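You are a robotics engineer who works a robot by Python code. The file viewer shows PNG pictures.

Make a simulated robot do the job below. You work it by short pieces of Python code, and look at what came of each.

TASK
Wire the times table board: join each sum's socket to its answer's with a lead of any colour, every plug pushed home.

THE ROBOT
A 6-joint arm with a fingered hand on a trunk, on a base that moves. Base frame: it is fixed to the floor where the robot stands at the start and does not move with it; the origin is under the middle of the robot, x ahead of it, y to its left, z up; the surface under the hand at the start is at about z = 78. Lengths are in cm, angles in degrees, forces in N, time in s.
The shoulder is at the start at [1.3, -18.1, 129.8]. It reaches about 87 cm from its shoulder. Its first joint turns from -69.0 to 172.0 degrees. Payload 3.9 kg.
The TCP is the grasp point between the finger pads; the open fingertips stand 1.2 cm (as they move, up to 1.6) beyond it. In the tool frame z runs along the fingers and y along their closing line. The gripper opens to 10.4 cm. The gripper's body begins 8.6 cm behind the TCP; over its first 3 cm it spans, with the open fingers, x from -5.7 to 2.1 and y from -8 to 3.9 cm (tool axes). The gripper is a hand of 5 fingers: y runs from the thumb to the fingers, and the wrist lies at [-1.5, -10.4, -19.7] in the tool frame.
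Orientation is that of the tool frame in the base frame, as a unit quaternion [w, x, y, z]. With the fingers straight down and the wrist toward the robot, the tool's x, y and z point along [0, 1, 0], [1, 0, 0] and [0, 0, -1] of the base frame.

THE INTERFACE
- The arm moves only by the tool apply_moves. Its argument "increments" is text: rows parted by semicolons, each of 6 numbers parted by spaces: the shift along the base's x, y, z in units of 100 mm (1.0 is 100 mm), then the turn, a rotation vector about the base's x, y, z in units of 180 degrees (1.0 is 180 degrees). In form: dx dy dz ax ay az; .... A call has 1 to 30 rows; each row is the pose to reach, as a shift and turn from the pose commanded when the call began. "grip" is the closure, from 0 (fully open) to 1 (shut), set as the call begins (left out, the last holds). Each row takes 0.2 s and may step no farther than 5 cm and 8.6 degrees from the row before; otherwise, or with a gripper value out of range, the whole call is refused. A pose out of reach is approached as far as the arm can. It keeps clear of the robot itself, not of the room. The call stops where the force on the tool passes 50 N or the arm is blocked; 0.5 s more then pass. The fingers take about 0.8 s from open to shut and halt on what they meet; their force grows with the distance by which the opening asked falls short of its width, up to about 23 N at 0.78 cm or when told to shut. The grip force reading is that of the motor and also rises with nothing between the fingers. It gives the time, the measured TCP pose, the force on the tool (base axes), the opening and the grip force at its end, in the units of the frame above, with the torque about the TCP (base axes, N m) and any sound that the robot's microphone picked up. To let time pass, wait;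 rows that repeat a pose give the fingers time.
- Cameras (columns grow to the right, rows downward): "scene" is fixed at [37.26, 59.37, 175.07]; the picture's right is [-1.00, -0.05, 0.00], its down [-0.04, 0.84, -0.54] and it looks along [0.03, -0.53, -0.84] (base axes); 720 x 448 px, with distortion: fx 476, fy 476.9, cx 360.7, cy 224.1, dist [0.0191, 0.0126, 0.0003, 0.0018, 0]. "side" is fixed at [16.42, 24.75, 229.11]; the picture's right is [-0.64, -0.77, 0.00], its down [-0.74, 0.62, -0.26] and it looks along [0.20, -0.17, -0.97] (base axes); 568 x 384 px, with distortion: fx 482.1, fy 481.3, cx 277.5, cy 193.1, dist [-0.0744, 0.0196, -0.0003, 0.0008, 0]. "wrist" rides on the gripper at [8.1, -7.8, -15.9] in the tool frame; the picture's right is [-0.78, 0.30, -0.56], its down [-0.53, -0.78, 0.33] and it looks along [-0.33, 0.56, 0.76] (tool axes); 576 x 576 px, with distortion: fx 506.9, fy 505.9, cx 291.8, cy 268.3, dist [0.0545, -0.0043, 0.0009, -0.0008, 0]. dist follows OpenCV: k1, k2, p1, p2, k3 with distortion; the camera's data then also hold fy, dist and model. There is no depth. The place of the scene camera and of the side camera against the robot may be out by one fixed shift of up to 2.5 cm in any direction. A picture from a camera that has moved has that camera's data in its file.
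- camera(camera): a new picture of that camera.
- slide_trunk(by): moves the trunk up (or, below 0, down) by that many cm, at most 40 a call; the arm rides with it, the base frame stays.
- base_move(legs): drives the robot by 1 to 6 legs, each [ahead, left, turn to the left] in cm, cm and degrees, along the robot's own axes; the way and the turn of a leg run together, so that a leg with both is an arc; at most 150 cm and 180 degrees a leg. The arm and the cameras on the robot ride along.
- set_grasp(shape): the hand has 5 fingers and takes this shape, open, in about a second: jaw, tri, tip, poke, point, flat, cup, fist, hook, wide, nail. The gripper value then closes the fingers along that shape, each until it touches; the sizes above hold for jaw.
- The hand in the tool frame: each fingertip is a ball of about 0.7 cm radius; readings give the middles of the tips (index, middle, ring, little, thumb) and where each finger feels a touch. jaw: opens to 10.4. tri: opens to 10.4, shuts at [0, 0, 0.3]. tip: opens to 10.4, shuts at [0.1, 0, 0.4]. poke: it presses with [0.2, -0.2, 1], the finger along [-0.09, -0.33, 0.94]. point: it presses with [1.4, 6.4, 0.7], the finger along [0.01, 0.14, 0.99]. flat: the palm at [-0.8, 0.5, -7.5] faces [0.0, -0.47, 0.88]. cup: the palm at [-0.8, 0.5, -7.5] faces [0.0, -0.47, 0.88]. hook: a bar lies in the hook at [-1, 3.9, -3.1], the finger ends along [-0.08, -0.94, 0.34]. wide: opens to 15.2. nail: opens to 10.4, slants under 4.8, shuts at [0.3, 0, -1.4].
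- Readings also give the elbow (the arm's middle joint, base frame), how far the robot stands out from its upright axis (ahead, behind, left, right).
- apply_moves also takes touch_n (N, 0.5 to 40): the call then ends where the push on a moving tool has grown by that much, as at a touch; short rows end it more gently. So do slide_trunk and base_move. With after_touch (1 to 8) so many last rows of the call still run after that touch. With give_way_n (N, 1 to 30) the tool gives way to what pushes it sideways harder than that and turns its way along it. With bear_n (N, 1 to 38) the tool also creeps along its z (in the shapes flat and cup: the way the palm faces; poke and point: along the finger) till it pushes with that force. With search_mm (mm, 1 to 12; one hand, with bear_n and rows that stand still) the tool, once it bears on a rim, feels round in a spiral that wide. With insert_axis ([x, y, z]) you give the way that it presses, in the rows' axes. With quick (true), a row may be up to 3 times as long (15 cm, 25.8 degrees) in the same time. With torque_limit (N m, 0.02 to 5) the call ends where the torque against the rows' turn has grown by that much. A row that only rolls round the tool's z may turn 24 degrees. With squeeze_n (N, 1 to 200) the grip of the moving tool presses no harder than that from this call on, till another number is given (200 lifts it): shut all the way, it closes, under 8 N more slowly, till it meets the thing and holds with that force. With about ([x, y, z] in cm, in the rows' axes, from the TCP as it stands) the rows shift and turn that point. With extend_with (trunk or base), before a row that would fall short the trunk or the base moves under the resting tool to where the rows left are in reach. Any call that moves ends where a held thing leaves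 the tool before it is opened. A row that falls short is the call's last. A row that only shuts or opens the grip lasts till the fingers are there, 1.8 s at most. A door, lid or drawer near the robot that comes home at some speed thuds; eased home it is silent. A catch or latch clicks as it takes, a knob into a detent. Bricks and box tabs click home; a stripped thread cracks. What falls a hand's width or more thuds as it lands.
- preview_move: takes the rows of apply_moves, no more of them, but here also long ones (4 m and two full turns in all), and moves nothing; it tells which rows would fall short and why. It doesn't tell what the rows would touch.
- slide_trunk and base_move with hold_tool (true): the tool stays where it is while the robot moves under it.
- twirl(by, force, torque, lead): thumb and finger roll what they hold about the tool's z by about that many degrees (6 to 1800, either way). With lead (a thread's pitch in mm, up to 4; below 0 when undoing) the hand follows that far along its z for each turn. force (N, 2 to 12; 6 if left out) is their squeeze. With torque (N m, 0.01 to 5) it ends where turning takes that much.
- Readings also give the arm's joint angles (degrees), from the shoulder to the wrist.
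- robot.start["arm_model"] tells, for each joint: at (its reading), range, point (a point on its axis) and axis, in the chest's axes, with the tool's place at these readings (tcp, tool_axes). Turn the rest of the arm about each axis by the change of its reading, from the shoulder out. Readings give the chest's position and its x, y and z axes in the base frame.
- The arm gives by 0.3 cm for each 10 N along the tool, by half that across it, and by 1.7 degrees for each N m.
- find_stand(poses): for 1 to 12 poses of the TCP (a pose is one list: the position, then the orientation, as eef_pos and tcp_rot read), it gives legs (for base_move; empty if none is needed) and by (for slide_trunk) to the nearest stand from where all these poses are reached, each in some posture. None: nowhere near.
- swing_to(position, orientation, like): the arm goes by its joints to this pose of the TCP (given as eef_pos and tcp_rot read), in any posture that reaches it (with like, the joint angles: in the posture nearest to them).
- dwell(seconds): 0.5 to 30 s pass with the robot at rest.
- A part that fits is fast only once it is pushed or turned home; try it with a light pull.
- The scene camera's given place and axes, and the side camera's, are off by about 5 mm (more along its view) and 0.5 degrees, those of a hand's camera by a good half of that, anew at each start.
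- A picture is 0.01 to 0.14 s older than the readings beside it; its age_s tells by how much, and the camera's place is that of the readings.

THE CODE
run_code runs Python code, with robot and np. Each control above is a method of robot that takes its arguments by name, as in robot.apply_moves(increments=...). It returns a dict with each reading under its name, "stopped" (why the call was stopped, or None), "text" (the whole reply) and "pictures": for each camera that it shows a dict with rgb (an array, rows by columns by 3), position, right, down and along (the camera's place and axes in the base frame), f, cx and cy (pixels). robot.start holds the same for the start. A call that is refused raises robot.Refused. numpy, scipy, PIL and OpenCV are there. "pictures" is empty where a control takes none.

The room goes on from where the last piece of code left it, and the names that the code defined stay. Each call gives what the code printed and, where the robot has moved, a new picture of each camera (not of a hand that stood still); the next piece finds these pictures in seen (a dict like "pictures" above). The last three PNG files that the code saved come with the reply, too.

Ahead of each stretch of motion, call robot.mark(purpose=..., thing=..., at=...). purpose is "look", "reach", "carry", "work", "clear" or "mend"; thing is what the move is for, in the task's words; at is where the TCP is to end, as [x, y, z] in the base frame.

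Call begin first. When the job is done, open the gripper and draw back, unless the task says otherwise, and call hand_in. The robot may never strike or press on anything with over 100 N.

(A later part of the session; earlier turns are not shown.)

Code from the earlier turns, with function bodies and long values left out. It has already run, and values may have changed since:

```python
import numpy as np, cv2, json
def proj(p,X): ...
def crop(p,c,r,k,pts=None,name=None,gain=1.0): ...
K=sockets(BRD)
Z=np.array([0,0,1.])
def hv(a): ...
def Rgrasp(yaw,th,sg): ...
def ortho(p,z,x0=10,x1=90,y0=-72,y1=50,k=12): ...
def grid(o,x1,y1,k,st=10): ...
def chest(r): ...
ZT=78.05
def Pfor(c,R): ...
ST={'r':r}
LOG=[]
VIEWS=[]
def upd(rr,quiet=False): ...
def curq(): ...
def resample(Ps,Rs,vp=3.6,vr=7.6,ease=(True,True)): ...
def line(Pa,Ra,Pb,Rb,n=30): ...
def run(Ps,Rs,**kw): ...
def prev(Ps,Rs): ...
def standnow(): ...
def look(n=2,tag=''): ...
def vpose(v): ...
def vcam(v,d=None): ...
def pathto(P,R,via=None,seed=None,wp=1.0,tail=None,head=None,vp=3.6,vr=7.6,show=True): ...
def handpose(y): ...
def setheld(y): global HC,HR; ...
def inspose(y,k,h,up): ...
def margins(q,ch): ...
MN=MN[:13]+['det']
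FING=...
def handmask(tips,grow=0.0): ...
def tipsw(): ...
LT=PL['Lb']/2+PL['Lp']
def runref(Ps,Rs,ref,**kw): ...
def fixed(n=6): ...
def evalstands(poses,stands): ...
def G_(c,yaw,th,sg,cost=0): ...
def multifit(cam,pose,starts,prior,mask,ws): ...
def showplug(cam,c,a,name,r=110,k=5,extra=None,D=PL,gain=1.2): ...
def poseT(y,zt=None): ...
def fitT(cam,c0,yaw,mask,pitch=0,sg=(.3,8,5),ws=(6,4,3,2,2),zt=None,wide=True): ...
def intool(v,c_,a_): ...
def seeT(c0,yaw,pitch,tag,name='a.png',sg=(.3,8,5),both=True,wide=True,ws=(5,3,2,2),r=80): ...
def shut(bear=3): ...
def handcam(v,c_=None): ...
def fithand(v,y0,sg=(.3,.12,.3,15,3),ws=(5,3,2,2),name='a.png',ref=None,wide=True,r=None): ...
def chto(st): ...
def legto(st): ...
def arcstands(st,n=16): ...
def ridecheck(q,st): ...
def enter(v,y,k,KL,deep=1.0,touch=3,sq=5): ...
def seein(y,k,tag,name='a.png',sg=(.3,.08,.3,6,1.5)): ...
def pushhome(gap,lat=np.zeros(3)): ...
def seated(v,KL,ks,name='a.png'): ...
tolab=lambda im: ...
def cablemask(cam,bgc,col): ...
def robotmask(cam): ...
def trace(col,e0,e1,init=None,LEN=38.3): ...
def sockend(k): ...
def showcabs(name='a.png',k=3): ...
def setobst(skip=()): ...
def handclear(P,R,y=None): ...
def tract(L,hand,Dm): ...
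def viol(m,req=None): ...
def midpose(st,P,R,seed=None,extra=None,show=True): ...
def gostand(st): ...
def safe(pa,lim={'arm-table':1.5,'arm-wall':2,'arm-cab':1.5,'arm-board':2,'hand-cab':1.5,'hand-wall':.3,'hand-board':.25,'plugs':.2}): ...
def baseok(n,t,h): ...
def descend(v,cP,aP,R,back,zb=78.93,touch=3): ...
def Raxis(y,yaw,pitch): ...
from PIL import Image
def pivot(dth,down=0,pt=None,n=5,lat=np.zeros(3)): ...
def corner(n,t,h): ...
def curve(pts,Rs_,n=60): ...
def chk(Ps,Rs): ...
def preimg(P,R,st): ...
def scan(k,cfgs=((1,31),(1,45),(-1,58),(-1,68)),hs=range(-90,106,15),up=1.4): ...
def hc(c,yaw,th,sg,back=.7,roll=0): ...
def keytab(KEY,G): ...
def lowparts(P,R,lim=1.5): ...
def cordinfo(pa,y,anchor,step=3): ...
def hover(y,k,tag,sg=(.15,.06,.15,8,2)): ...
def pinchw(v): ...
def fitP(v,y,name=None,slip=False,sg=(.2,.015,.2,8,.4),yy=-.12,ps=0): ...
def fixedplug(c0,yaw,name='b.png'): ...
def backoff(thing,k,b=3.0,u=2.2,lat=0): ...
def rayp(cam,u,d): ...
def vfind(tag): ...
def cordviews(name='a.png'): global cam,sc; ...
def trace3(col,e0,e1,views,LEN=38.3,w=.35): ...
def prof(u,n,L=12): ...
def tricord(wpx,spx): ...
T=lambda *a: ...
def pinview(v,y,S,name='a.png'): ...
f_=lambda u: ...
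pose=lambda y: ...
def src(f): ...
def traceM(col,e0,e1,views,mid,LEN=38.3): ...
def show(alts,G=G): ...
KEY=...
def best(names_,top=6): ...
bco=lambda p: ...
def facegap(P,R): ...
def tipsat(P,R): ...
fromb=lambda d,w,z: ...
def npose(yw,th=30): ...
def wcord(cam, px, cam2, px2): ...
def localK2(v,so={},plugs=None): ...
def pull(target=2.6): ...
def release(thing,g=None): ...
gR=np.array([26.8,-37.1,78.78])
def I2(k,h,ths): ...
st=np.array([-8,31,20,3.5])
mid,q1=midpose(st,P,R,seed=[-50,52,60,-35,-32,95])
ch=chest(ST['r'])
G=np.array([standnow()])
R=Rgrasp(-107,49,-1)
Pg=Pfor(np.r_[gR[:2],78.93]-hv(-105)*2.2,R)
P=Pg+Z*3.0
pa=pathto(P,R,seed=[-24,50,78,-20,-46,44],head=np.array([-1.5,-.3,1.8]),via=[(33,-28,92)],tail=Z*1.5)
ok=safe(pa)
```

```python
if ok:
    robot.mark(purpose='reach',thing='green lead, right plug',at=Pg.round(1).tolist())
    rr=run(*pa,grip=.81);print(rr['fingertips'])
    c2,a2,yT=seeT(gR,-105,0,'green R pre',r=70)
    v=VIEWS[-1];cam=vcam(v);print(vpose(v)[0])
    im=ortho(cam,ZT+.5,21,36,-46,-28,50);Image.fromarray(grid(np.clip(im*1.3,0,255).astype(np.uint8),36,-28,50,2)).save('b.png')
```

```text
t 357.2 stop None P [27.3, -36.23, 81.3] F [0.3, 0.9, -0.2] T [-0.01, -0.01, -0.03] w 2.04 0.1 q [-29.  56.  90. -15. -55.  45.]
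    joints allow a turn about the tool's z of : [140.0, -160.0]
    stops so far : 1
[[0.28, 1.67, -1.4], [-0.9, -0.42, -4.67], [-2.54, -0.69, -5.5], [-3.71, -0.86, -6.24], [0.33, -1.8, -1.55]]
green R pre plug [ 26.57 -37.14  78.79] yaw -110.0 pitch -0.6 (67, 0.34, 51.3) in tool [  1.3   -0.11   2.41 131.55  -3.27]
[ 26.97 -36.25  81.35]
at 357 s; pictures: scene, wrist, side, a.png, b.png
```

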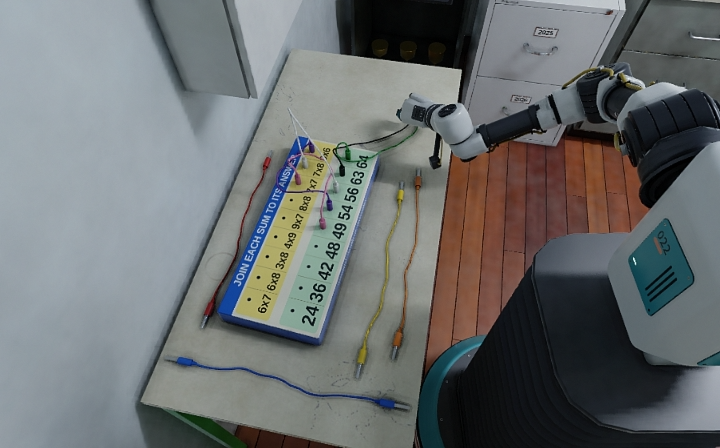

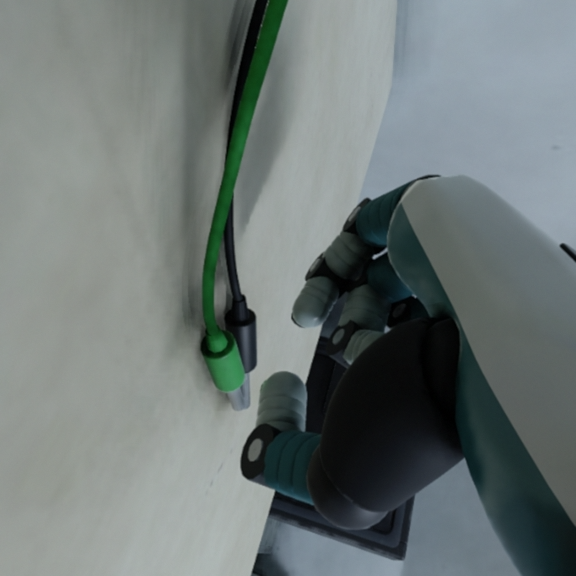

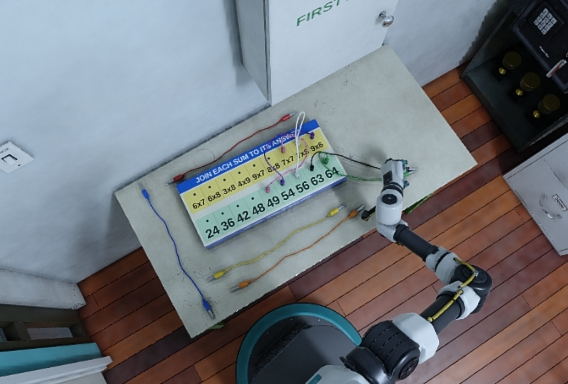

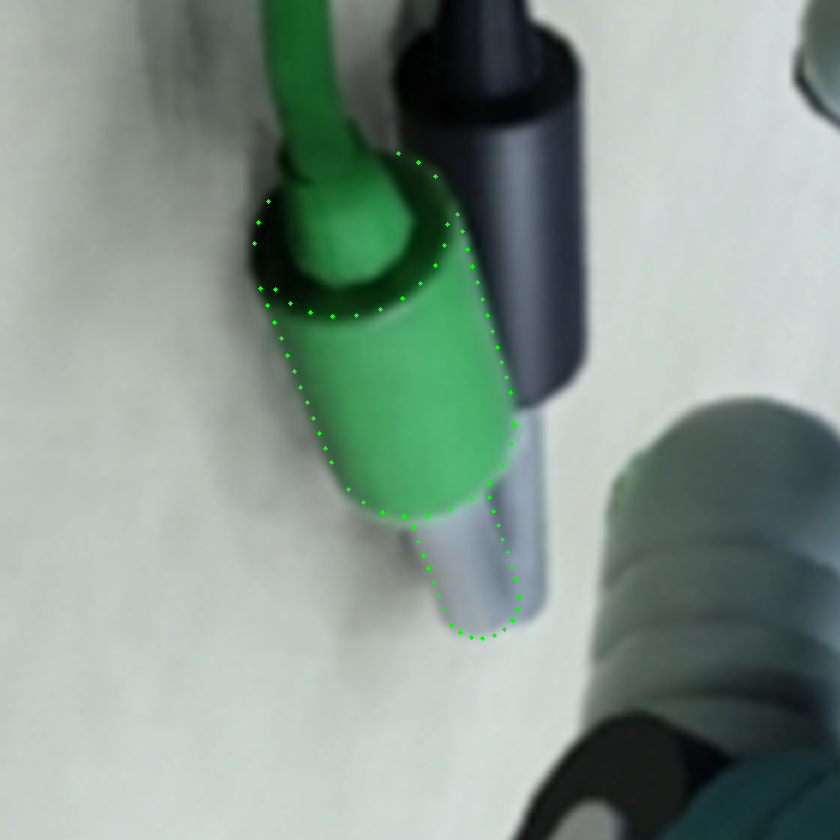

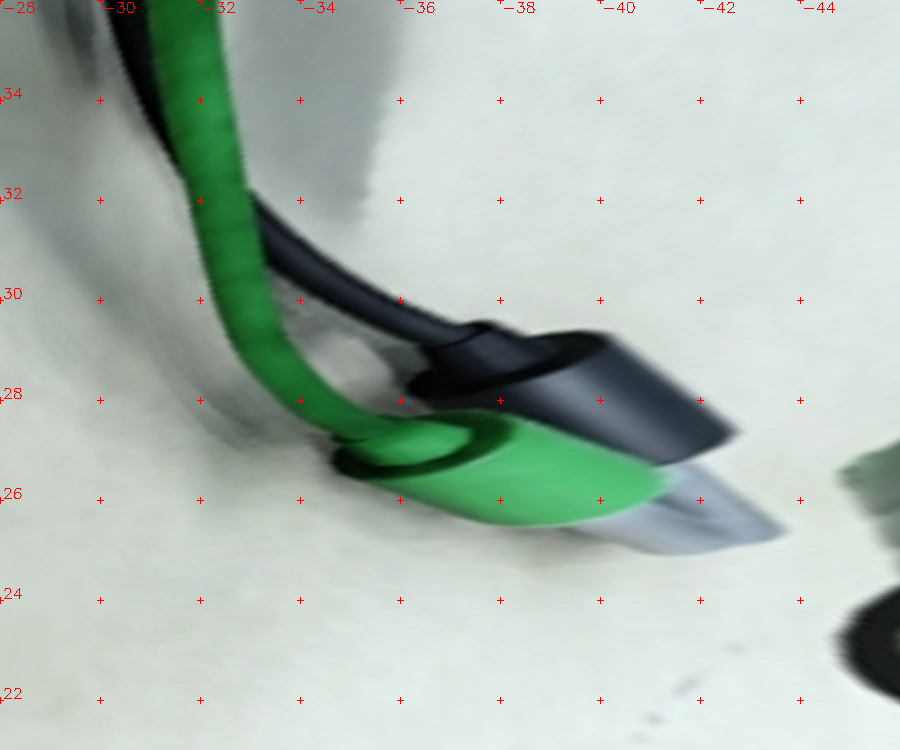

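```python
seen_=set()
for l in LOG:
    if l.get('shape')=='nail' and round(l['grip_width']*2)/2 not in seen_:
        seen_.add(round(l['grip_width']*2)/2);print(l['grip_width'],l['fingertips'][0],l['fingertips'][4],l['fingertips'][1])
cam=vcam(v);mk=handmask(v['tips'],.06)
yb,qq=fitT(cam,np.array([28.0,-38.3,78.8]),-124,mk[0]|mk[1],0,(.15,4,2),(3,2,2),wide=False);cb,ab=poseT(yb);print(cb,yb,qq);showplug(cam,cb,ab,'a.png',60,7)
nG=np.cross(Z,a2);nG/=np.linalg.norm(nG);gco=lambda p:np.array([(p-c2)@a2,(p-c2)@nG,p[2]-ZT]).round(2)
print([gco(cb+ab*s) for s in(-2.55,-1.35,0,1.35,4.35)])
print(FING if 'FING' in globals() else '')
```

```text
9.61 [-0.05, 5.18, 0.35] [0.0, -5.62, 0.1] [-0.89, -0.43, -4.67]
2.47 [0.16, 1.99, -1.38] [0.23, -1.95, -1.48] [-0.89, -0.43, -4.67]
0.9 [0.23, 0.99, -1.41] [0.29, -1.4, -1.46] [-0.88, -0.35, -5.75]
0.69 [0.39, 1.0, -1.27] [0.23, -1.28, -1.57] [-0.91, -0.18, -5.87]
2.21 [0.18, 1.76, -1.37] [0.18, -1.8, -1.49] [-0.87, -0.4, -4.47]
0.2 [0.48, 0.71, -1.28] [0.25, -0.85, -1.63] [-0.84, -0.2, -5.89]
1.65 [0.3, 1.6, -1.47] [0.23, -1.62, -1.37] [-0.89, -0.54, -4.92]
[ 27.98 -38.25  78.78] [  27.98  -38.25 -125.66    0.05] (52, 0.42, 29.6)
[array([-1.89,  2.39,  0.68]), array([-0.73,  2.07,  0.68]), array([0.57, 1.71, 0.68]), array([1.87, 1.34, 0.67]), array([4.75, 0.53, 0.67])]
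{'tip': [([0.1, 2.6, -0.8], 0.8), ([0.2, 3.9, -2.8], 0.9), ([0.4, 3.1, -5.5], 1.0), ([0, -3.2, -1.6], 0.85), ([0, -3.5, -4], 1.1)], 'nail': [([0.1, 3.4, -1.8], 0.8), ([0.2, 4.9, -3.8], 0.9), ([0.4, 3.6, -6], 1.0), ([0.1, -4.2, -2.3], 0.85), ([0, -4.2, -4.6], 1.15), ([0.15, 2, -1.4], 0.66), ([0.15, -2, -1.45], 0.68)]}
at 357 s; pictures: a.png
```

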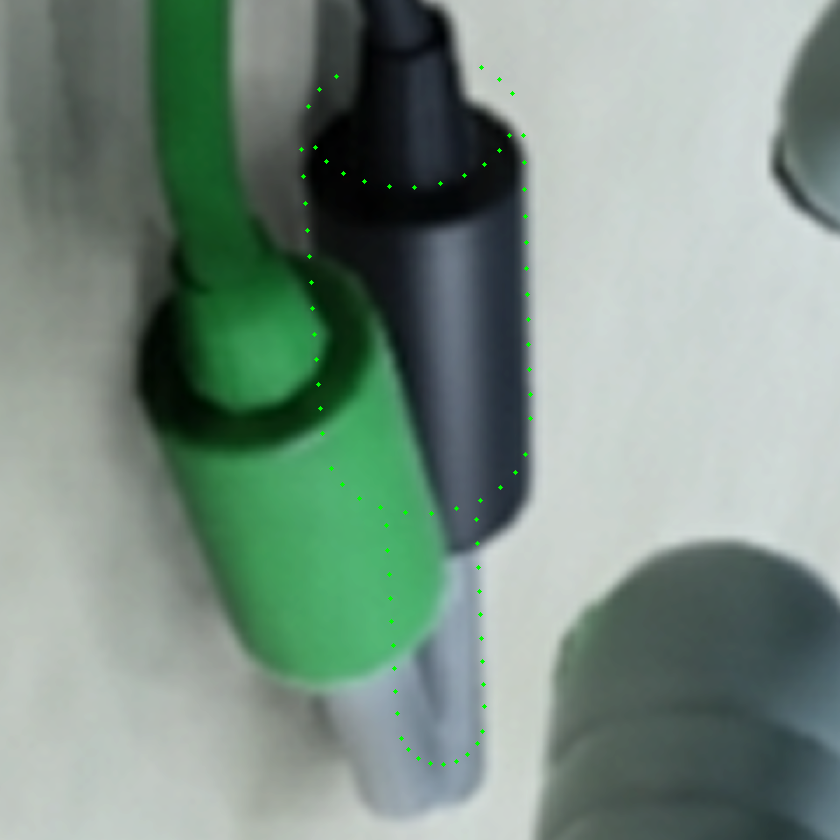

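```python
ref=vpose(v);R=ref[1];gp=lambda a_,n_,h_:np.r_[(c2+a2*a_+nG*n_)[:2],ZT+h_]
tiw=np.array([0,3.6,.4]);P1=gp(-2.0,1.25,2.6)-R@tiw
pa=resample(*line(*ref,P1,R),vp=.8,ease=(True,True));chk(*pa)
robot.mark(purpose='work',thing='push the black plug away from the green one',at=(gp(-1,4.2,.85)-R@tiw).round(1).tolist())
rr=runref(*pa,ref,grip=.42);ti=np.array(rr['fingertips']);print(ti)
v=look(2,'index over gap');ref=vpose(v);print(gco(ref[0]+ref[1]@ti[0]),gco(ref[0]+ref[1]@ti[4]))
way=[gco(ref[0]+ref[1]@ti[0]),(-2.0,1.25,1.6),(-1.95,1.3,.88),(-1.6,2.2,.86),(-1.2,3.3,.86),(-.95,4.2,.86)]
pb=resample(*curve([gp(*w)-R@ti[0] for w in way],R),vp=.8,ease=(True,True));chk(*pb);prev(*pb)
cam=vcam(v);crop(cam,np.array([290,340.]),130,3,proj(cam,np.array([gp(*w) for w in way])),name='a.png',gain=1.3);None
```

```text
arm-table 7.6, arm-wall 46.3, arm-cab 33.9, arm-board 13.5, hand-table 3.0, hand-wall 38.2, hand-cab 33.0, hand-board 9.6, self 13.6, plugs 4.5, joint 30.9, -j6 54.4, elbow 89.7, det 10.7
hand [ 3.01 38.19  9.62 16.35  3.59] q end [-35.  57.  94. -17. -57.  51.]
t 358.6 stop None P [25.32, -34.42, 80.79] F [0.2, 0.7, 0.2] T [0.01, -0.04, 0.0] w 6.02 0.1 q [-34.  57.  94. -17. -58.  50.]
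    joints allow a turn about the tool's z of : [150.0, -20.0]
    stops so far : 1
[[ 0.05  3.71 -0.54]
 [-0.9  -0.42 -4.67]
 [-2.54 -0.69 -5.5 ]
 [-3.71 -0.86 -6.24]
 [ 0.   -3.81 -0.55]]
[-2.63  1.36  3.08] [-2.18 -6.15  3.16]
arm-table 4.6, arm-wall 45.7, arm-cab 34.4, arm-board 12.0, hand-table 0.7, hand-wall 37.7, hand-cab 34.1, hand-board 9.5, self 12.0, plugs 2.6, joint 31.4, -j6 49.2, elbow 81.7, det 11.1
hand [ 0.7  37.66  9.52 16.53  1.66] q end [-24.  50.  82. -19. -49.  42.]
10 rows; preview: every row is in reach
at 359 s; pictures: scene, wrist, side, a.png
```

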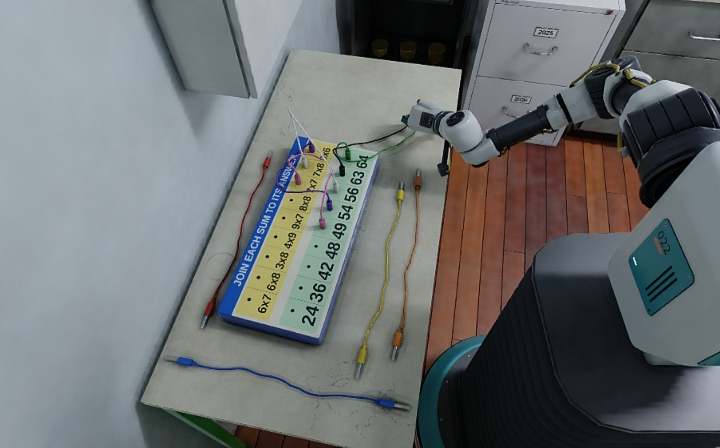

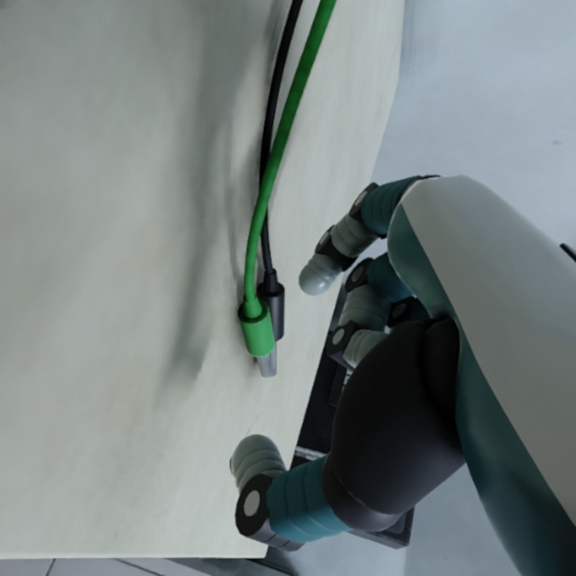

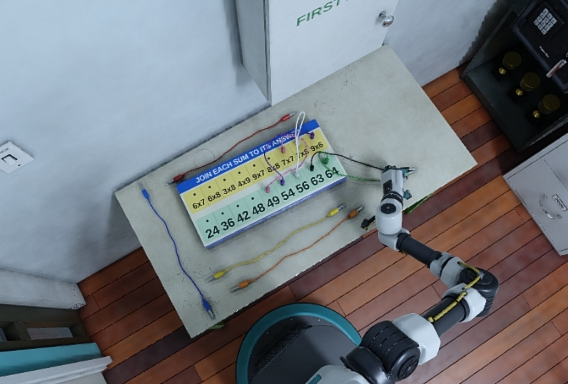

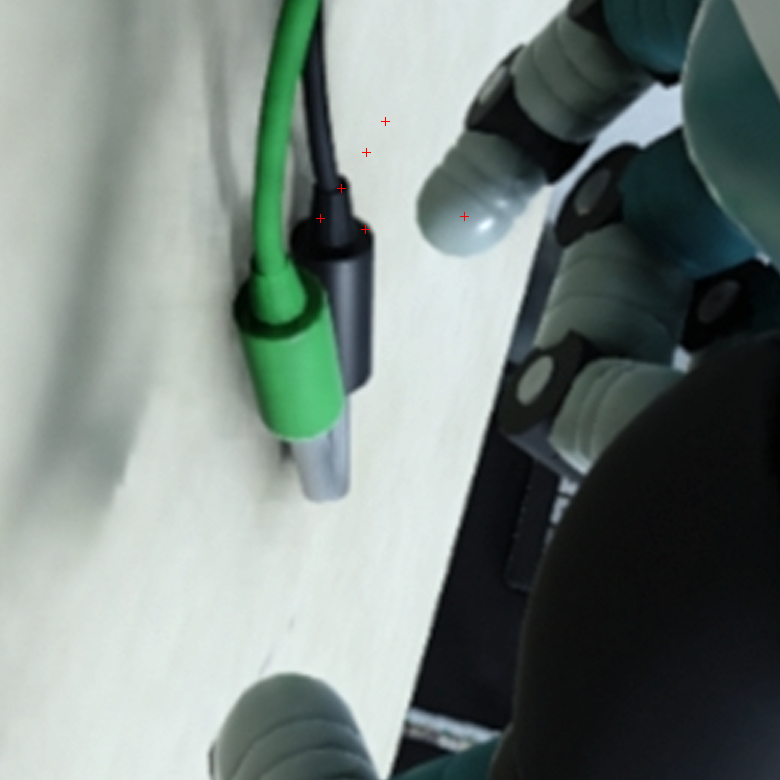

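```python
rr=runref(*pb,ref,touch_n=4)
c3,a3,yT=seeT(c2,-110,0,'green R after push',r=110)
v=VIEWS[-1];cam=vcam(v);print(gco(vpose(v)[0]+vpose(v)[1]@ti[0]))
im=ortho(cam,ZT+.68,21,36,-46,-28,50);Image.fromarray(grid(np.clip(im*1.3,0,255).astype(np.uint8),36,-28,50,2)).save('b.png')
```

```text
t 361.4 stop None P [27.36, -36.88, 78.64] F [-0.1, 0.0, 1.2] T [-0.03, -0.02, 0.0] w 6.02 0.1 q [-24.  50.  83. -19. -50.  41.]
    joints allow a turn about the tool's z of : [120.0, -130.0]
    stops so far : 1
green R after push plug [ 26.64 -36.82  78.78] yaw -109.9 pitch 0.1 (71, 0.39, 55.8) in tool [ -0.18  -0.49   0.04 130.91  -3.23]
[-1.15  4.12  0.86]
at 361 s; pictures: scene, wrist, side, a.png, b.png
```

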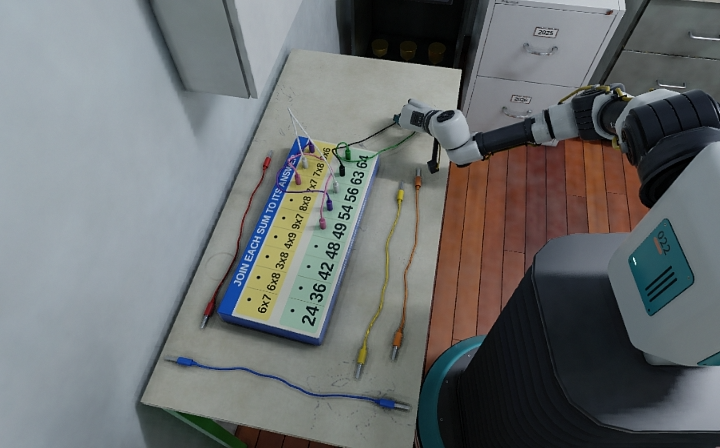

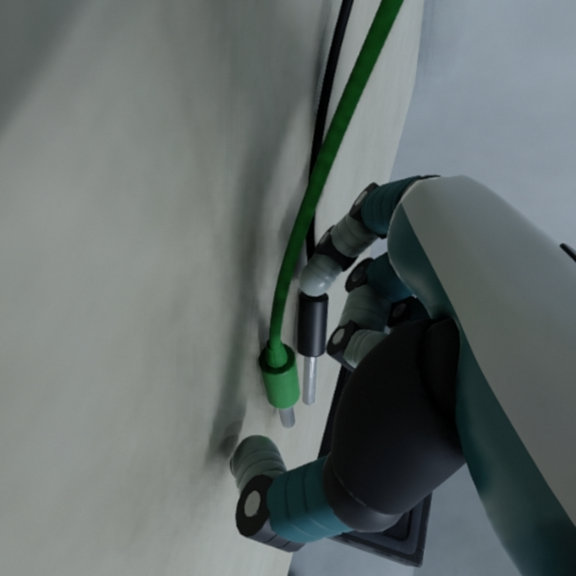

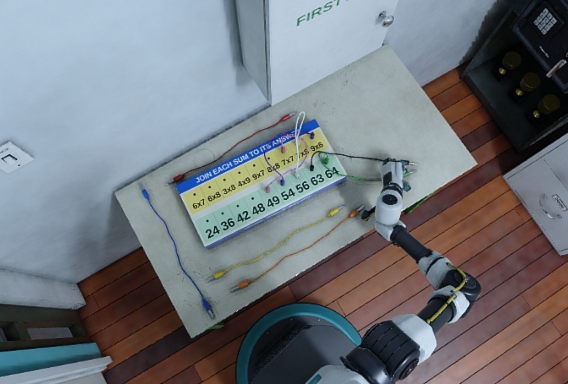

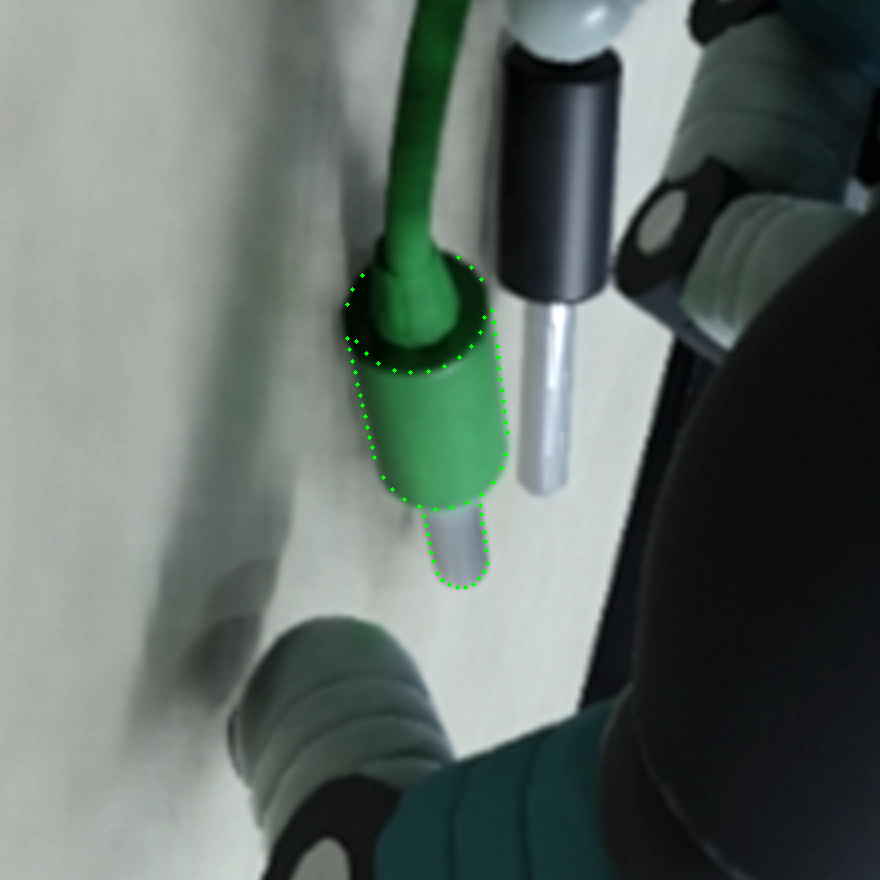

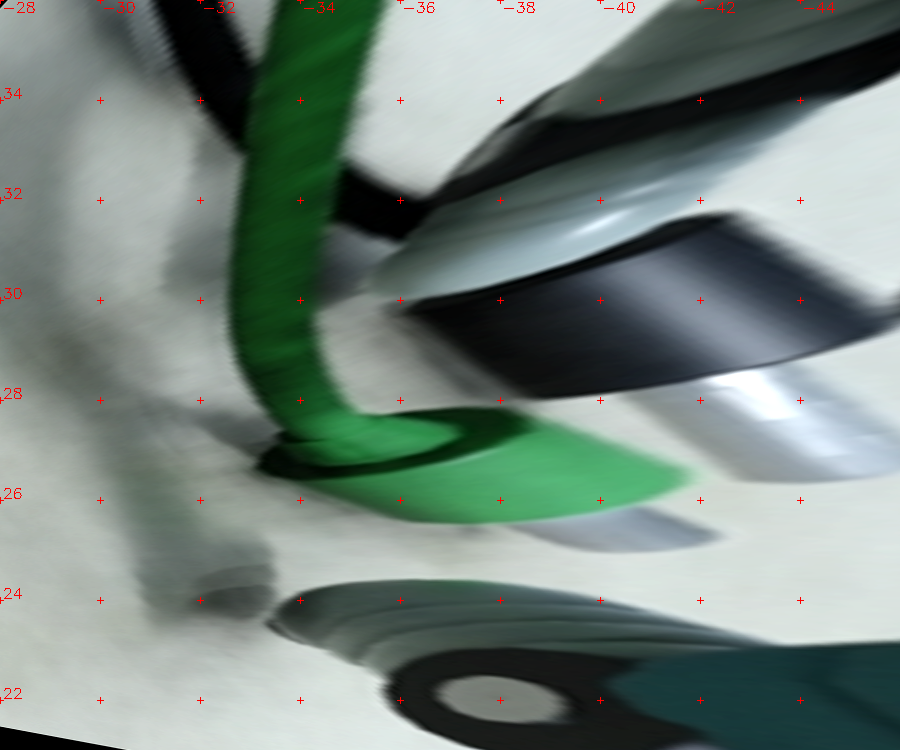

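```python
cG=(c2+c3)/2;R=Rgrasp(-110,48,-1);g=cG-a3*.6;g[2]=78.93;P=Pfor(g,R);ref=vpose(v)
a=resample(*line(*ref,P+Z*.4,R),vp=.5,vr=3,ease=(True,False))
robot.mark(purpose='reach',thing='green lead, right plug',at=P.round(1).tolist())
rr=runref(np.r_[a[0],[P+Z*h for h in(.28,.15,.06,0)]],np.r_[a[1],[R]*4],ref,touch_n=3,grip=.80);print(P,tipsw()[[0,4]].round(2))
c4,a4,yT=seeT(cG,-110,0,'green R between',r=70,both=False);v=VIEWS[-1];print('pinch behind centre',(c4-pinchw(v))@a4,(c4-pinchw(v))@nG)
```

```text
t 363.3 stop None P [26.87, -37.66, 78.14] F [1.1, 0.5, 0.4] T [0.04, 0.01, -0.03] w 2.02 0.1 q [-22.  49.  81. -18. -51.  42.]
    touch : [[0.69, 1.28, -0.69], None, None, None, [0.8, -1.21, -0.78]]
    joints allow a turn about the tool's z of : [110.0, -120.0]
    stops so far : 1
[ 26.5  -37.57  78.13] [[ 28.88 -37.1   78.85]
 [ 25.7  -35.87  78.95]]
green R between plug [ 26.79 -37.05  78.78] yaw -110.4 pitch -0.4 (47, 0.26, 35.1) in tool [ -0.09  -0.08  -0.82 132.36  -0.36]
pinch behind centre 0.6926833949686041 -0.07044930297104261
at 363 s; pictures: scene, wrist, side, a.png
```

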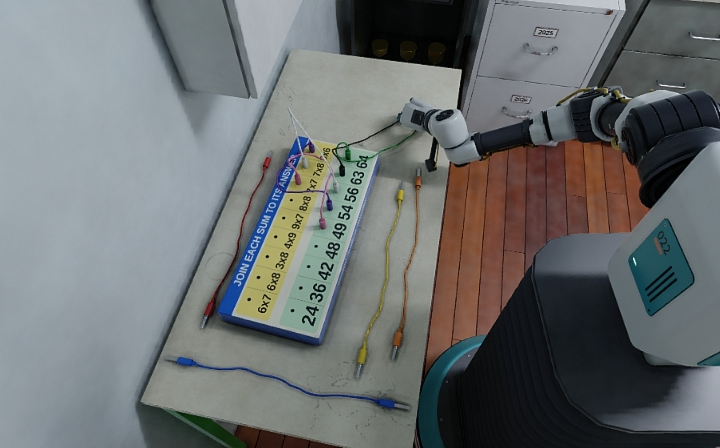

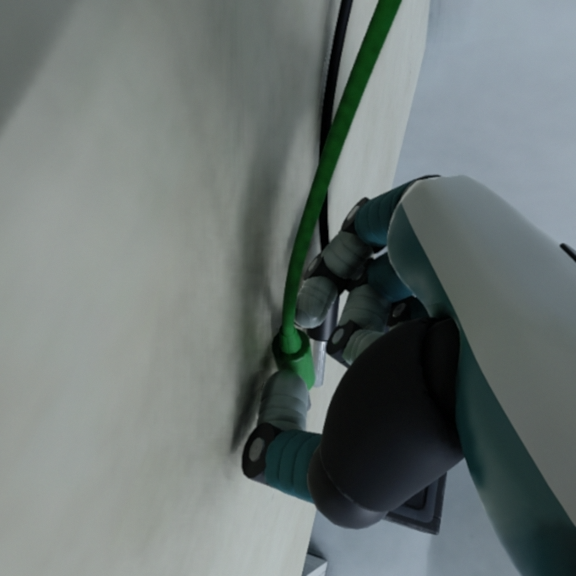

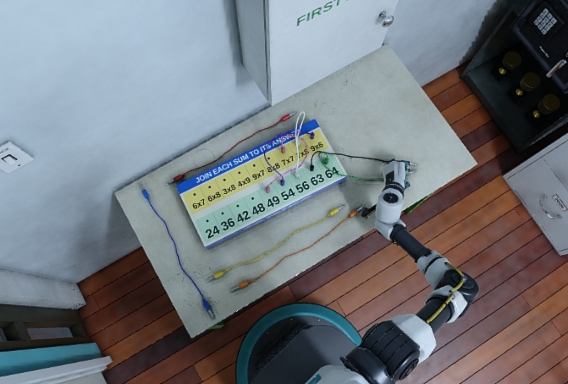

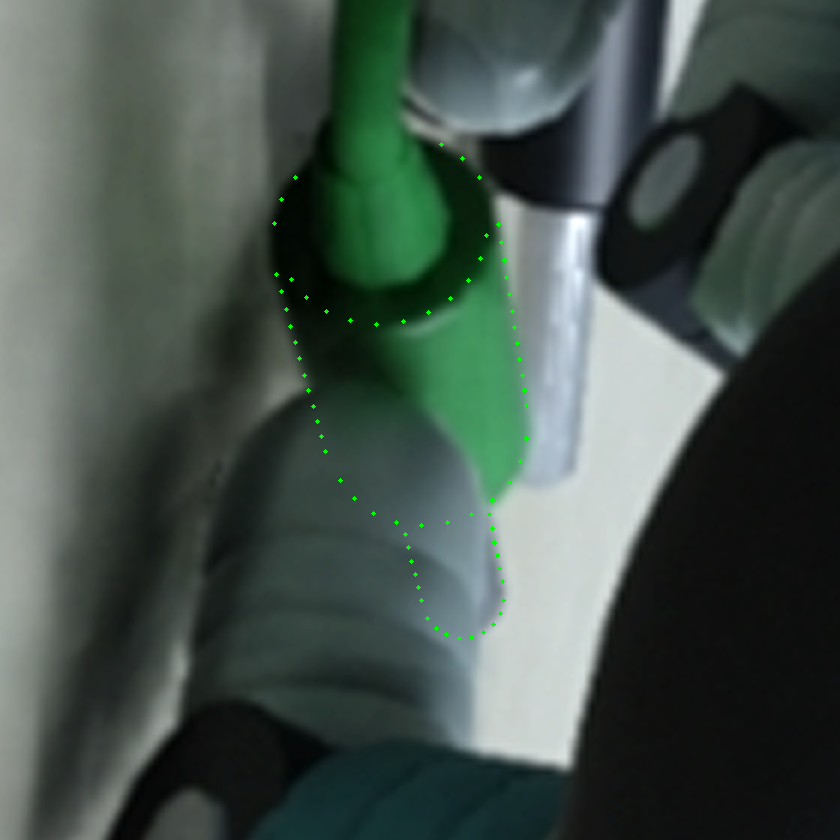

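```python
rr=shut()
v=look(3,'green R held');y0=intool(v,c4,a4);t_=rr['touch'];print(y0,t_);y0[1]=(t_[0][1]+t_[4][1])/2
yh0=fithand(v,y0,sg=(.15,.06,.15,2,1.5));setheld(yh0)
```

```text
t 365.3 stop None P [26.87, -37.64, 78.16] F [0.2, -0.9, 4.1] T [0.02, -0.03, -0.01] w 0.92 4.9 q [-22.  49.  81. -18. -51.  42.]
    mean force : [0.61, -0.51, 3.51]
    touch : [[0.35, 0.59, -0.9], None, None, None, [0.23, -0.83, -1.29]]
    joints allow a turn about the tool's z of : [110.0, -120.0]
    stops so far : 1
[0.28, 1.13, -1.41] [0.19, -1.39, -1.5] [[28.35771757077242, -36.87105406622437, 78.89404262856114], [25.995707724175197, -35.99266224370328, 79.02028561135961]]
[ -0.09  -0.06  -0.8  132.32  -0.37] [[0.35, 0.59, -0.9], None, None, None, [0.23, -0.83, -1.29]]
in hand [ -0.04  -0.08  -0.93 132.53  -0.92] (36, 0.28, 27.4) tip [-2.98 -0.15  2.28] pinch [ 0.24 -0.13 -1.46]
at 365 s; pictures: scene, wrist, side, a.png
```

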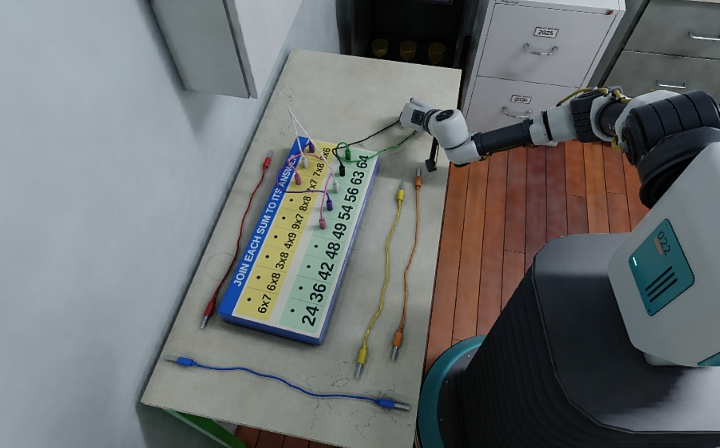

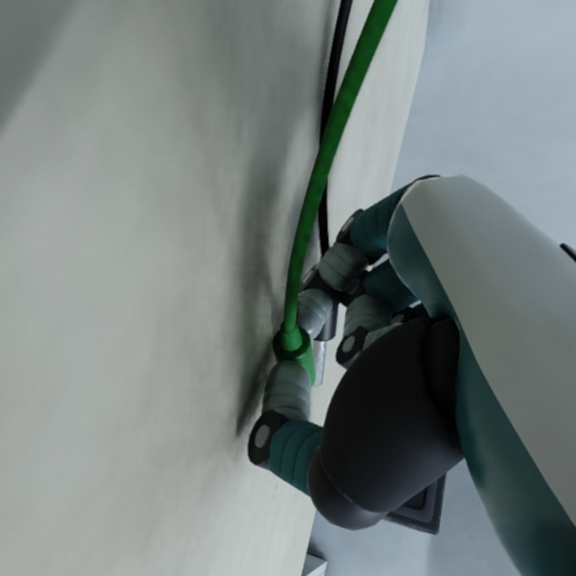

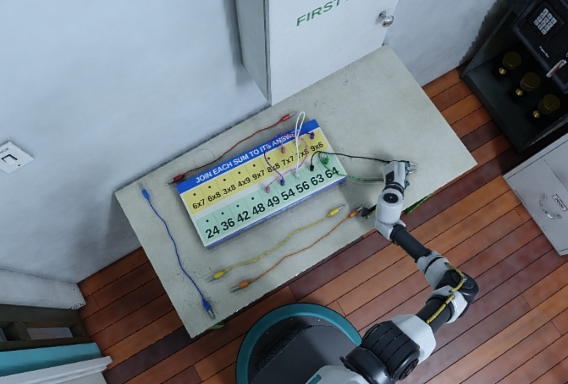

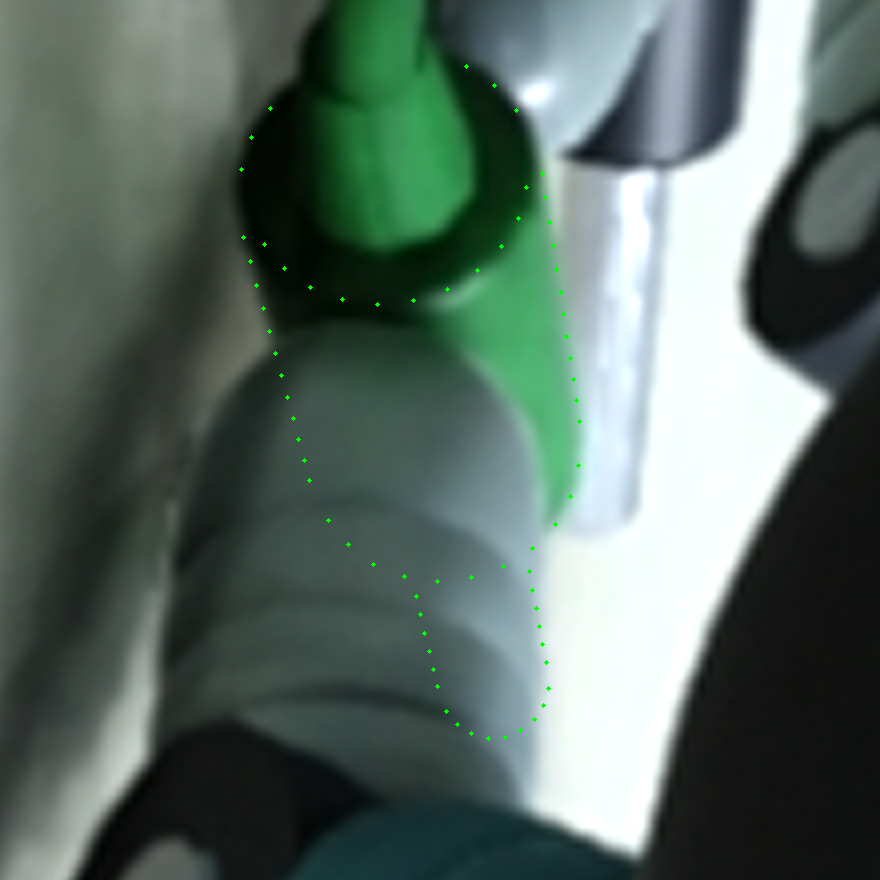

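```python
fixed();print('stand',standnow())
for k in('purple','pink'):
    pass
Pi,Ri=inspose(yh0,5,-38,1.3);st=np.array([-8,31,20,3.5]);anch=K[17]+Z*4
def extra(pp_):
    d=np.linalg.norm(pp_-anch,axis=-1);return (np.maximum(d-25,0)**2).sum(0)*.5+(np.maximum(pp_[...,0]-42,0)**2).sum(0)*.3
mid,q1=midpose(st,Pi+Z*5,Ri,seed=[24,20,50,-36,-85,162],extra=extra)
print(mid[0],mid[1].round(2))
pa=pathto(mid[0],mid[1],seed=mid[2],head=Z*2.2);print(safe(pa));cordinfo(pa,yh0,anch,3)
```

```text
stand [-8.9  28.26  3.6  -4.67]
mid  [ -38.   50.  122.  -16. -101.  116.] q1 [ 26.  20.  60. -37. -94. 153.] cost 30.5
ride: arm-table 12.4, arm-wall 43.3, arm-cab 30.1, arm-board 15.9, hand-table 6.2, hand-wall 37.5, hand-cab 25.0, hand-board 5.6, self 12.6, plugs 9.3, joint 13.7, -j6 101.3, elbow 121.5, det 7.2 | base ok True max n -8.0 [[19.9, -22.8, 86.5], [27.8, -17.6, 86.5], [34.9, -11.3, 86.5]] [ 34.9 -11.3  94.7]
[ 19.9  -22.85  86.49] [[ 1.    0.07  0.02]
 [ 0.08 -0.92 -0.39]
 [-0.01  0.39 -0.92]]
q0 [-25.  54.  85. -14. -54.  44.] q1 [ -38.   50.  122.  -16. -101.  116.]
arm-table 6.3, arm-wall 45.3, arm-cab 33.2, arm-board 12.7, hand-table 2.2, hand-wall 37.8, hand-cab 32.9, hand-board 10.3, self 12.6, plugs 5.0, joint 13.7, -j6 53.6, elbow 84.7, det 7.2
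[[26.9, -37.6, 80.4], [26.1, -35.8, 81.1], [25.2, -33.9, 81.8], [24.3, -32.1, 82.6], [23.4, -30.2, 83.4], [22.5, -28.3, 84.2], [21.7, -26.5, 84.9], [20.8, -24.6, 85.7]]
13 rows; preview: every row is in reach
True
[ 26.9 -37.6  79.4] exit [ 0.36  0.93 -0.01] d 28 anchor in tool [ 0.37  0.4  -0.84] [ 1.5 37.8 10.2 17.1  3.3]
[ 25.2 -33.9  81.9] exit [0.56 0.82 0.12] d 26 anchor in tool [ 0.6   0.35 -0.72] [ 3.7 40.3 10.6 16.6  5.4]
[ 23.1 -29.4  83.7] exit [0.69 0.64 0.33] d 25 anchor in tool [ 0.83  0.23 -0.51] [ 5.2 44.3 11.9 16.9  8.9]
[ 21.  -25.   85.5] exit [0.7  0.43 0.56] d 25 anchor in tool [ 0.97  0.05 -0.22] [ 6.9 45.3 15.7 19.4 12.6]
[ 19.9 -22.8  86.5] exit [0.66 0.32 0.68] d 26 anchor in tool [ 1.   -0.06 -0.06] [ 8.  46.1 17.1 21.5 14.7]
at 365 s; pictures: scene, wrist, side
```

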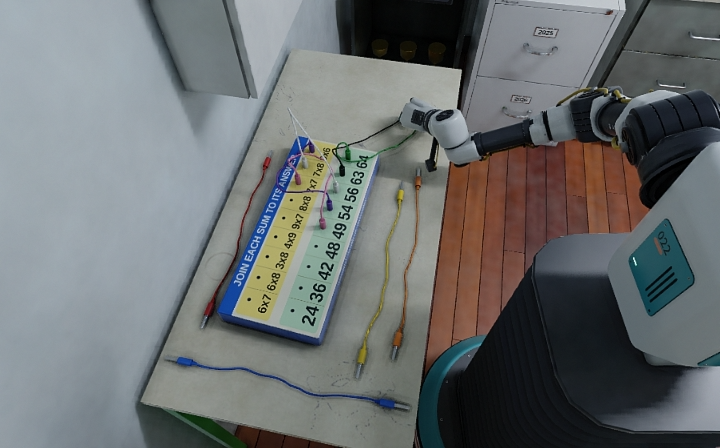

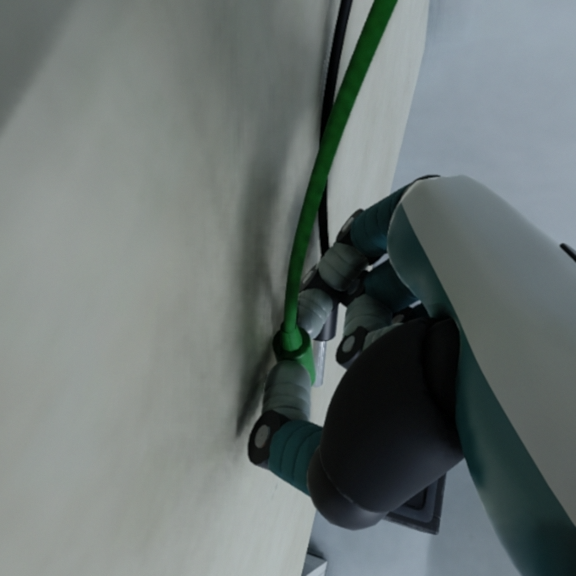

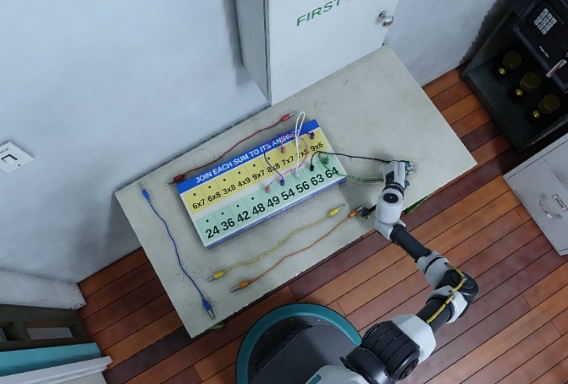

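```python
pa=pathto(mid[0]+[2,-.8,0],mid[1],seed=mid[2],head=Z*2.2,show=False)
if safe(pa):
    robot.mark(purpose='carry',thing='green plug to the 8x8 socket',at=Pi.round(1).tolist())
    rr=run(*pa)
    if not rr['stopped']:
        rr=upd(robot.slide_trunk(by=round(float(st[3]-standnow()[3]),1)))
        if not rr['stopped']:
            ridecheck(curq(),st);rr=gostand(st)
    v=look(2,'green rode');yh1=fithand(v,yh0,sg=(.15,.06,.15,6,2))
```

```text
13 rows; preview: every row is in reach
t 368.9 stop None P [21.74, -23.67, 86.13] F [0.2, -0.5, 0.7] T [-0.03, 0.05, 0.01] w 0.93 2.6 q [ -33.   48.  118.  -16. -100.  112.]
    touch : [[0.14, 0.61, -1.17], None, None, None, [0.31, -0.85, -1.42]]
    joints allow a turn about the tool's z of : [20.0, -10.0]
    stops so far : 1
t 370.5 stop None P [21.66, -23.86, 94.29] F [-0.3, 0.1, 0.3] T [0.01, 0.04, 0.03] w 0.93 3.2 q [ -32.   45.  117.  -18. -100.  109.]
    touch : [[0.28, 0.59, -1.22], None, None, None, [0.35, -0.78, -1.41]]
    stops so far : 1
ride: arm-table 19.9, arm-wall 41.5, arm-cab 28.1, arm-board 21.4, hand-table 14.0, hand-wall 35.4, hand-cab 23.2, hand-board 9.9, self 11.5, plugs 12.4 | base ok True max n -8.0 [[21.7, -23.9, 94.3], [27.1, -20.3, 94.3], [32.2, -16.3, 94.3], [36.9, -11.7, 94.3]]
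t 372.1 stop None P [36.88, -11.53, 94.42] F [-0.3, -0.3, 0.3] T [0.03, 0.0, 0.0] w 0.93 3.0 q [ -32.   45.  117.  -18. -100.  109.]
    touch : [[0.26, 0.58, -1.14], None, None, None, [0.31, -0.84, -1.37]]
    stops so far : 1
stand [-8.16 31.1  19.8   3.67]
in hand [  0.03  -0.06  -1.05 134.71   2.28] (42, 0.29, 29.0) tip [-3.03  0.11  2.04] pinch [ 0.28 -0.16 -1.43]
at 372 s; pictures: scene, wrist, side, a.png
```

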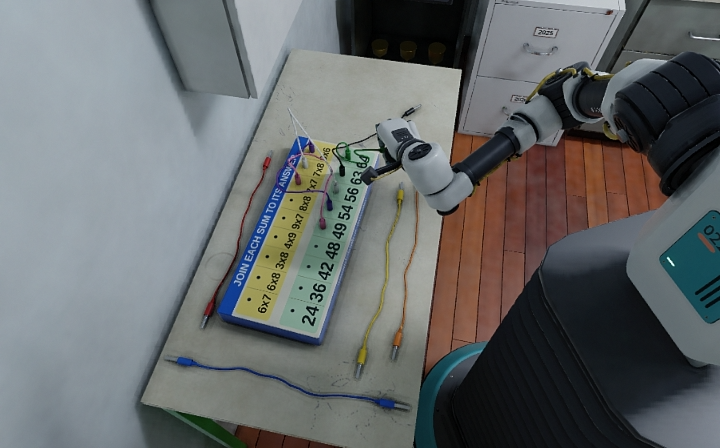

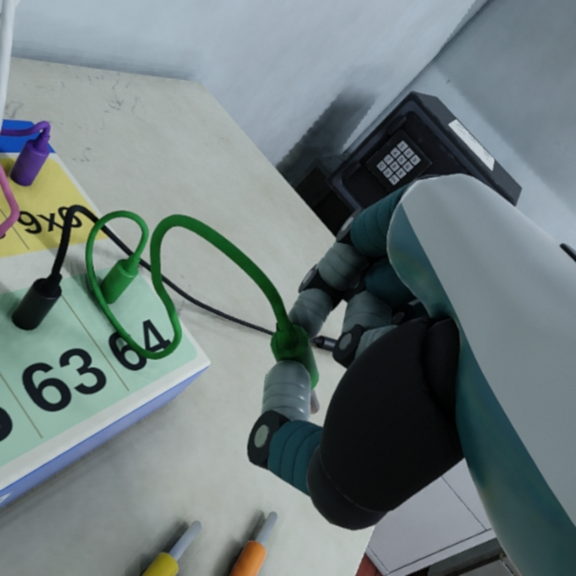

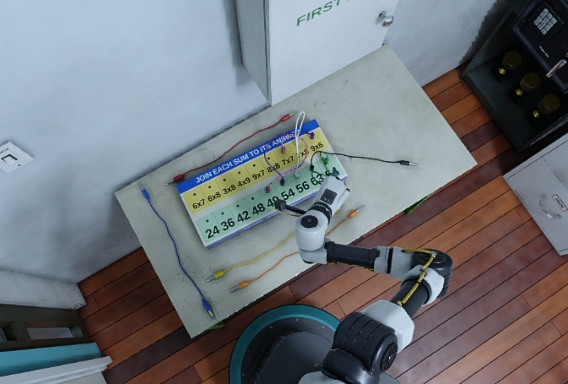

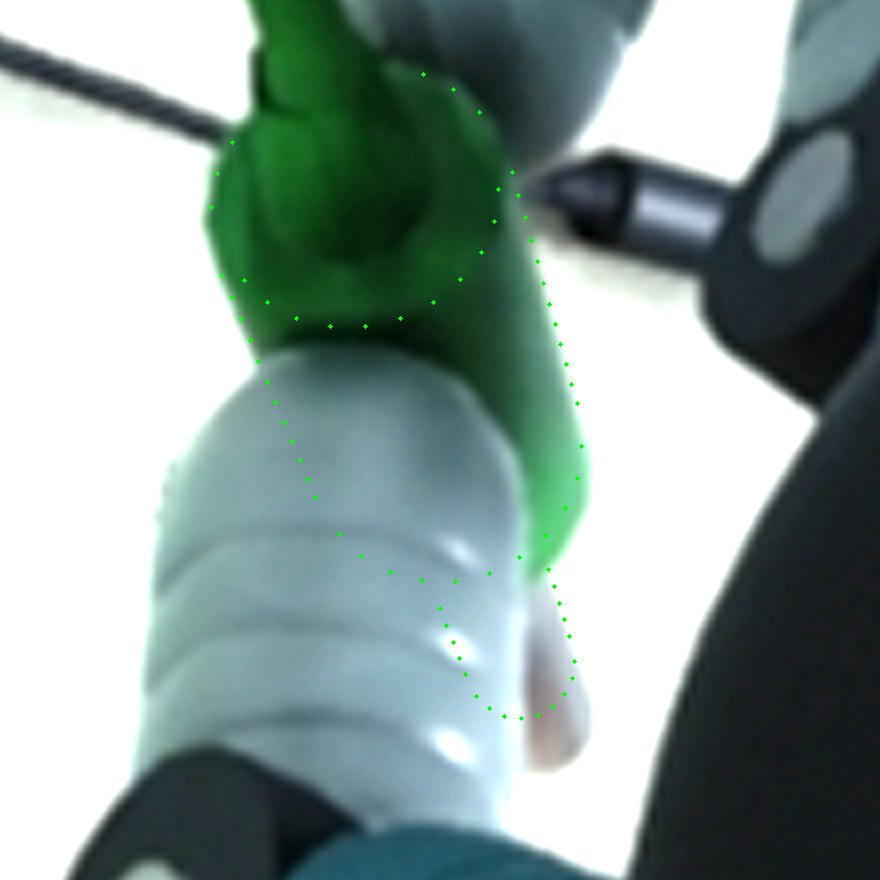

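```python
def fitM(v,y,name='a.png',yy=-.12,sg=(.15,.03,.15,8,1.2),ps=0):
    y=np.array(y,float);y[1]=yy;y[4]=ps;cam=handcam(v);mk=handmask(v['tips'],.06);c_,a_=handpose(y);pv=c_-a_*.5;st_=[]
    for dth in(-6,-3,0,3,6,9):
        y0=y.copy();y0[3]+=dth;y0[:3]=pv+handpose(y0)[1]*.5;st_.append(y0)
    y,qq=multifit(cam,handpose,st_,lambda z:(z-y)/sg,mk[0],(4,3,2,2));c_,a_=handpose(y);print('in hand',y,qq,'tip',c_+a_*LT)
    if name:showplug(cam,c_,a_,name,55,8,gain=1.0)
    return y
yh1=fitM(v,yh0);setheld(yh1)
Pi,Ri=inspose(yh1,5,-38,1.3)
print(handclear(Pi,Ri))
pa=pathto(Pi,Ri,seed=[24,20,50,-36,-85,162],tail=Z*4.5,via=[(44,-4,98.5),(53,-3,98.5)]);print(safe(pa));cordinfo(pa,yh1,anch,2)
```

```text
in hand [ -0.02  -0.12  -1.05 136.38  -0.26] (40, 0.28, 28.5) tip [-3.17 -0.14  1.95]
[ 9.21 15.78  4.2   3.06 -0.29]
q0 [-32.  46. 116. -18. -99. 109.] q1 [ 26.  18.  56. -40. -89. 158.]
arm-table 16.4, arm-wall 20.2, arm-cab 16.5, arm-board 11.4, hand-table 10.8, hand-wall 15.8, hand-cab 12.5, hand-board 5.8, self 3.8, plugs 1.6, joint 11.7, -j6 89.3, elbow 55.7, det 10.7
[[36.9, -11.5, 94.4], [39.0, -8.4, 96.1], [41.3, -5.9, 97.6], [44.1, -4.4, 98.3], [47.5, -3.6, 98.4], [51.1, -3.2, 98.5], [54.6, -3.4, 97.8], [57.2, -4.5, 95.6]]
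14 rows; preview: every row is in reach
True
[ 37.3 -10.8  94.8] exit [0.57 0.48 0.66] d 14 anchor in tool [0.34 0.47 0.81] [16.3 35.4 12.  12.7 11.9]
[39.6 -7.7 96.6] exit [0.49 0.37 0.79] d 16 anchor in tool [0.06 0.5  0.86] [18.3 34.5 13.5 13.3 12.3]
[42.9 -4.9 98.1] exit [0.37 0.23 0.9 ] d 18 anchor in tool [-0.18  0.57  0.8 ] [20.  32.2 15.  13.  10.6]
[48.1 -3.5 98.4] exit [0.24 0.12 0.96] d 19 anchor in tool [-0.35  0.69  0.64] [20.5 27.8 15.5 12.2  8.3]
[54.5 -3.4 97.9] exit [0.1  0.04 0.99] d 21 anchor in tool [-0.44  0.81  0.4 ] [19.5 21.2 14.5 11.1  6.8]
[58.5 -5.9 93.2] exit [0.01 0.   1.  ] d 19 anchor in tool [-0.33  0.94  0.13] [14.3 16.1  9.3  6.9  1.2]
[58.7 -6.3 88.9] exit [-0. -0.  1.] d 18 anchor in tool [-0.17  0.98 -0.03] [10.1 15.8  5.1  3.7 -0.6]
at 372 s; pictures: scene, wrist, side, a.png
```

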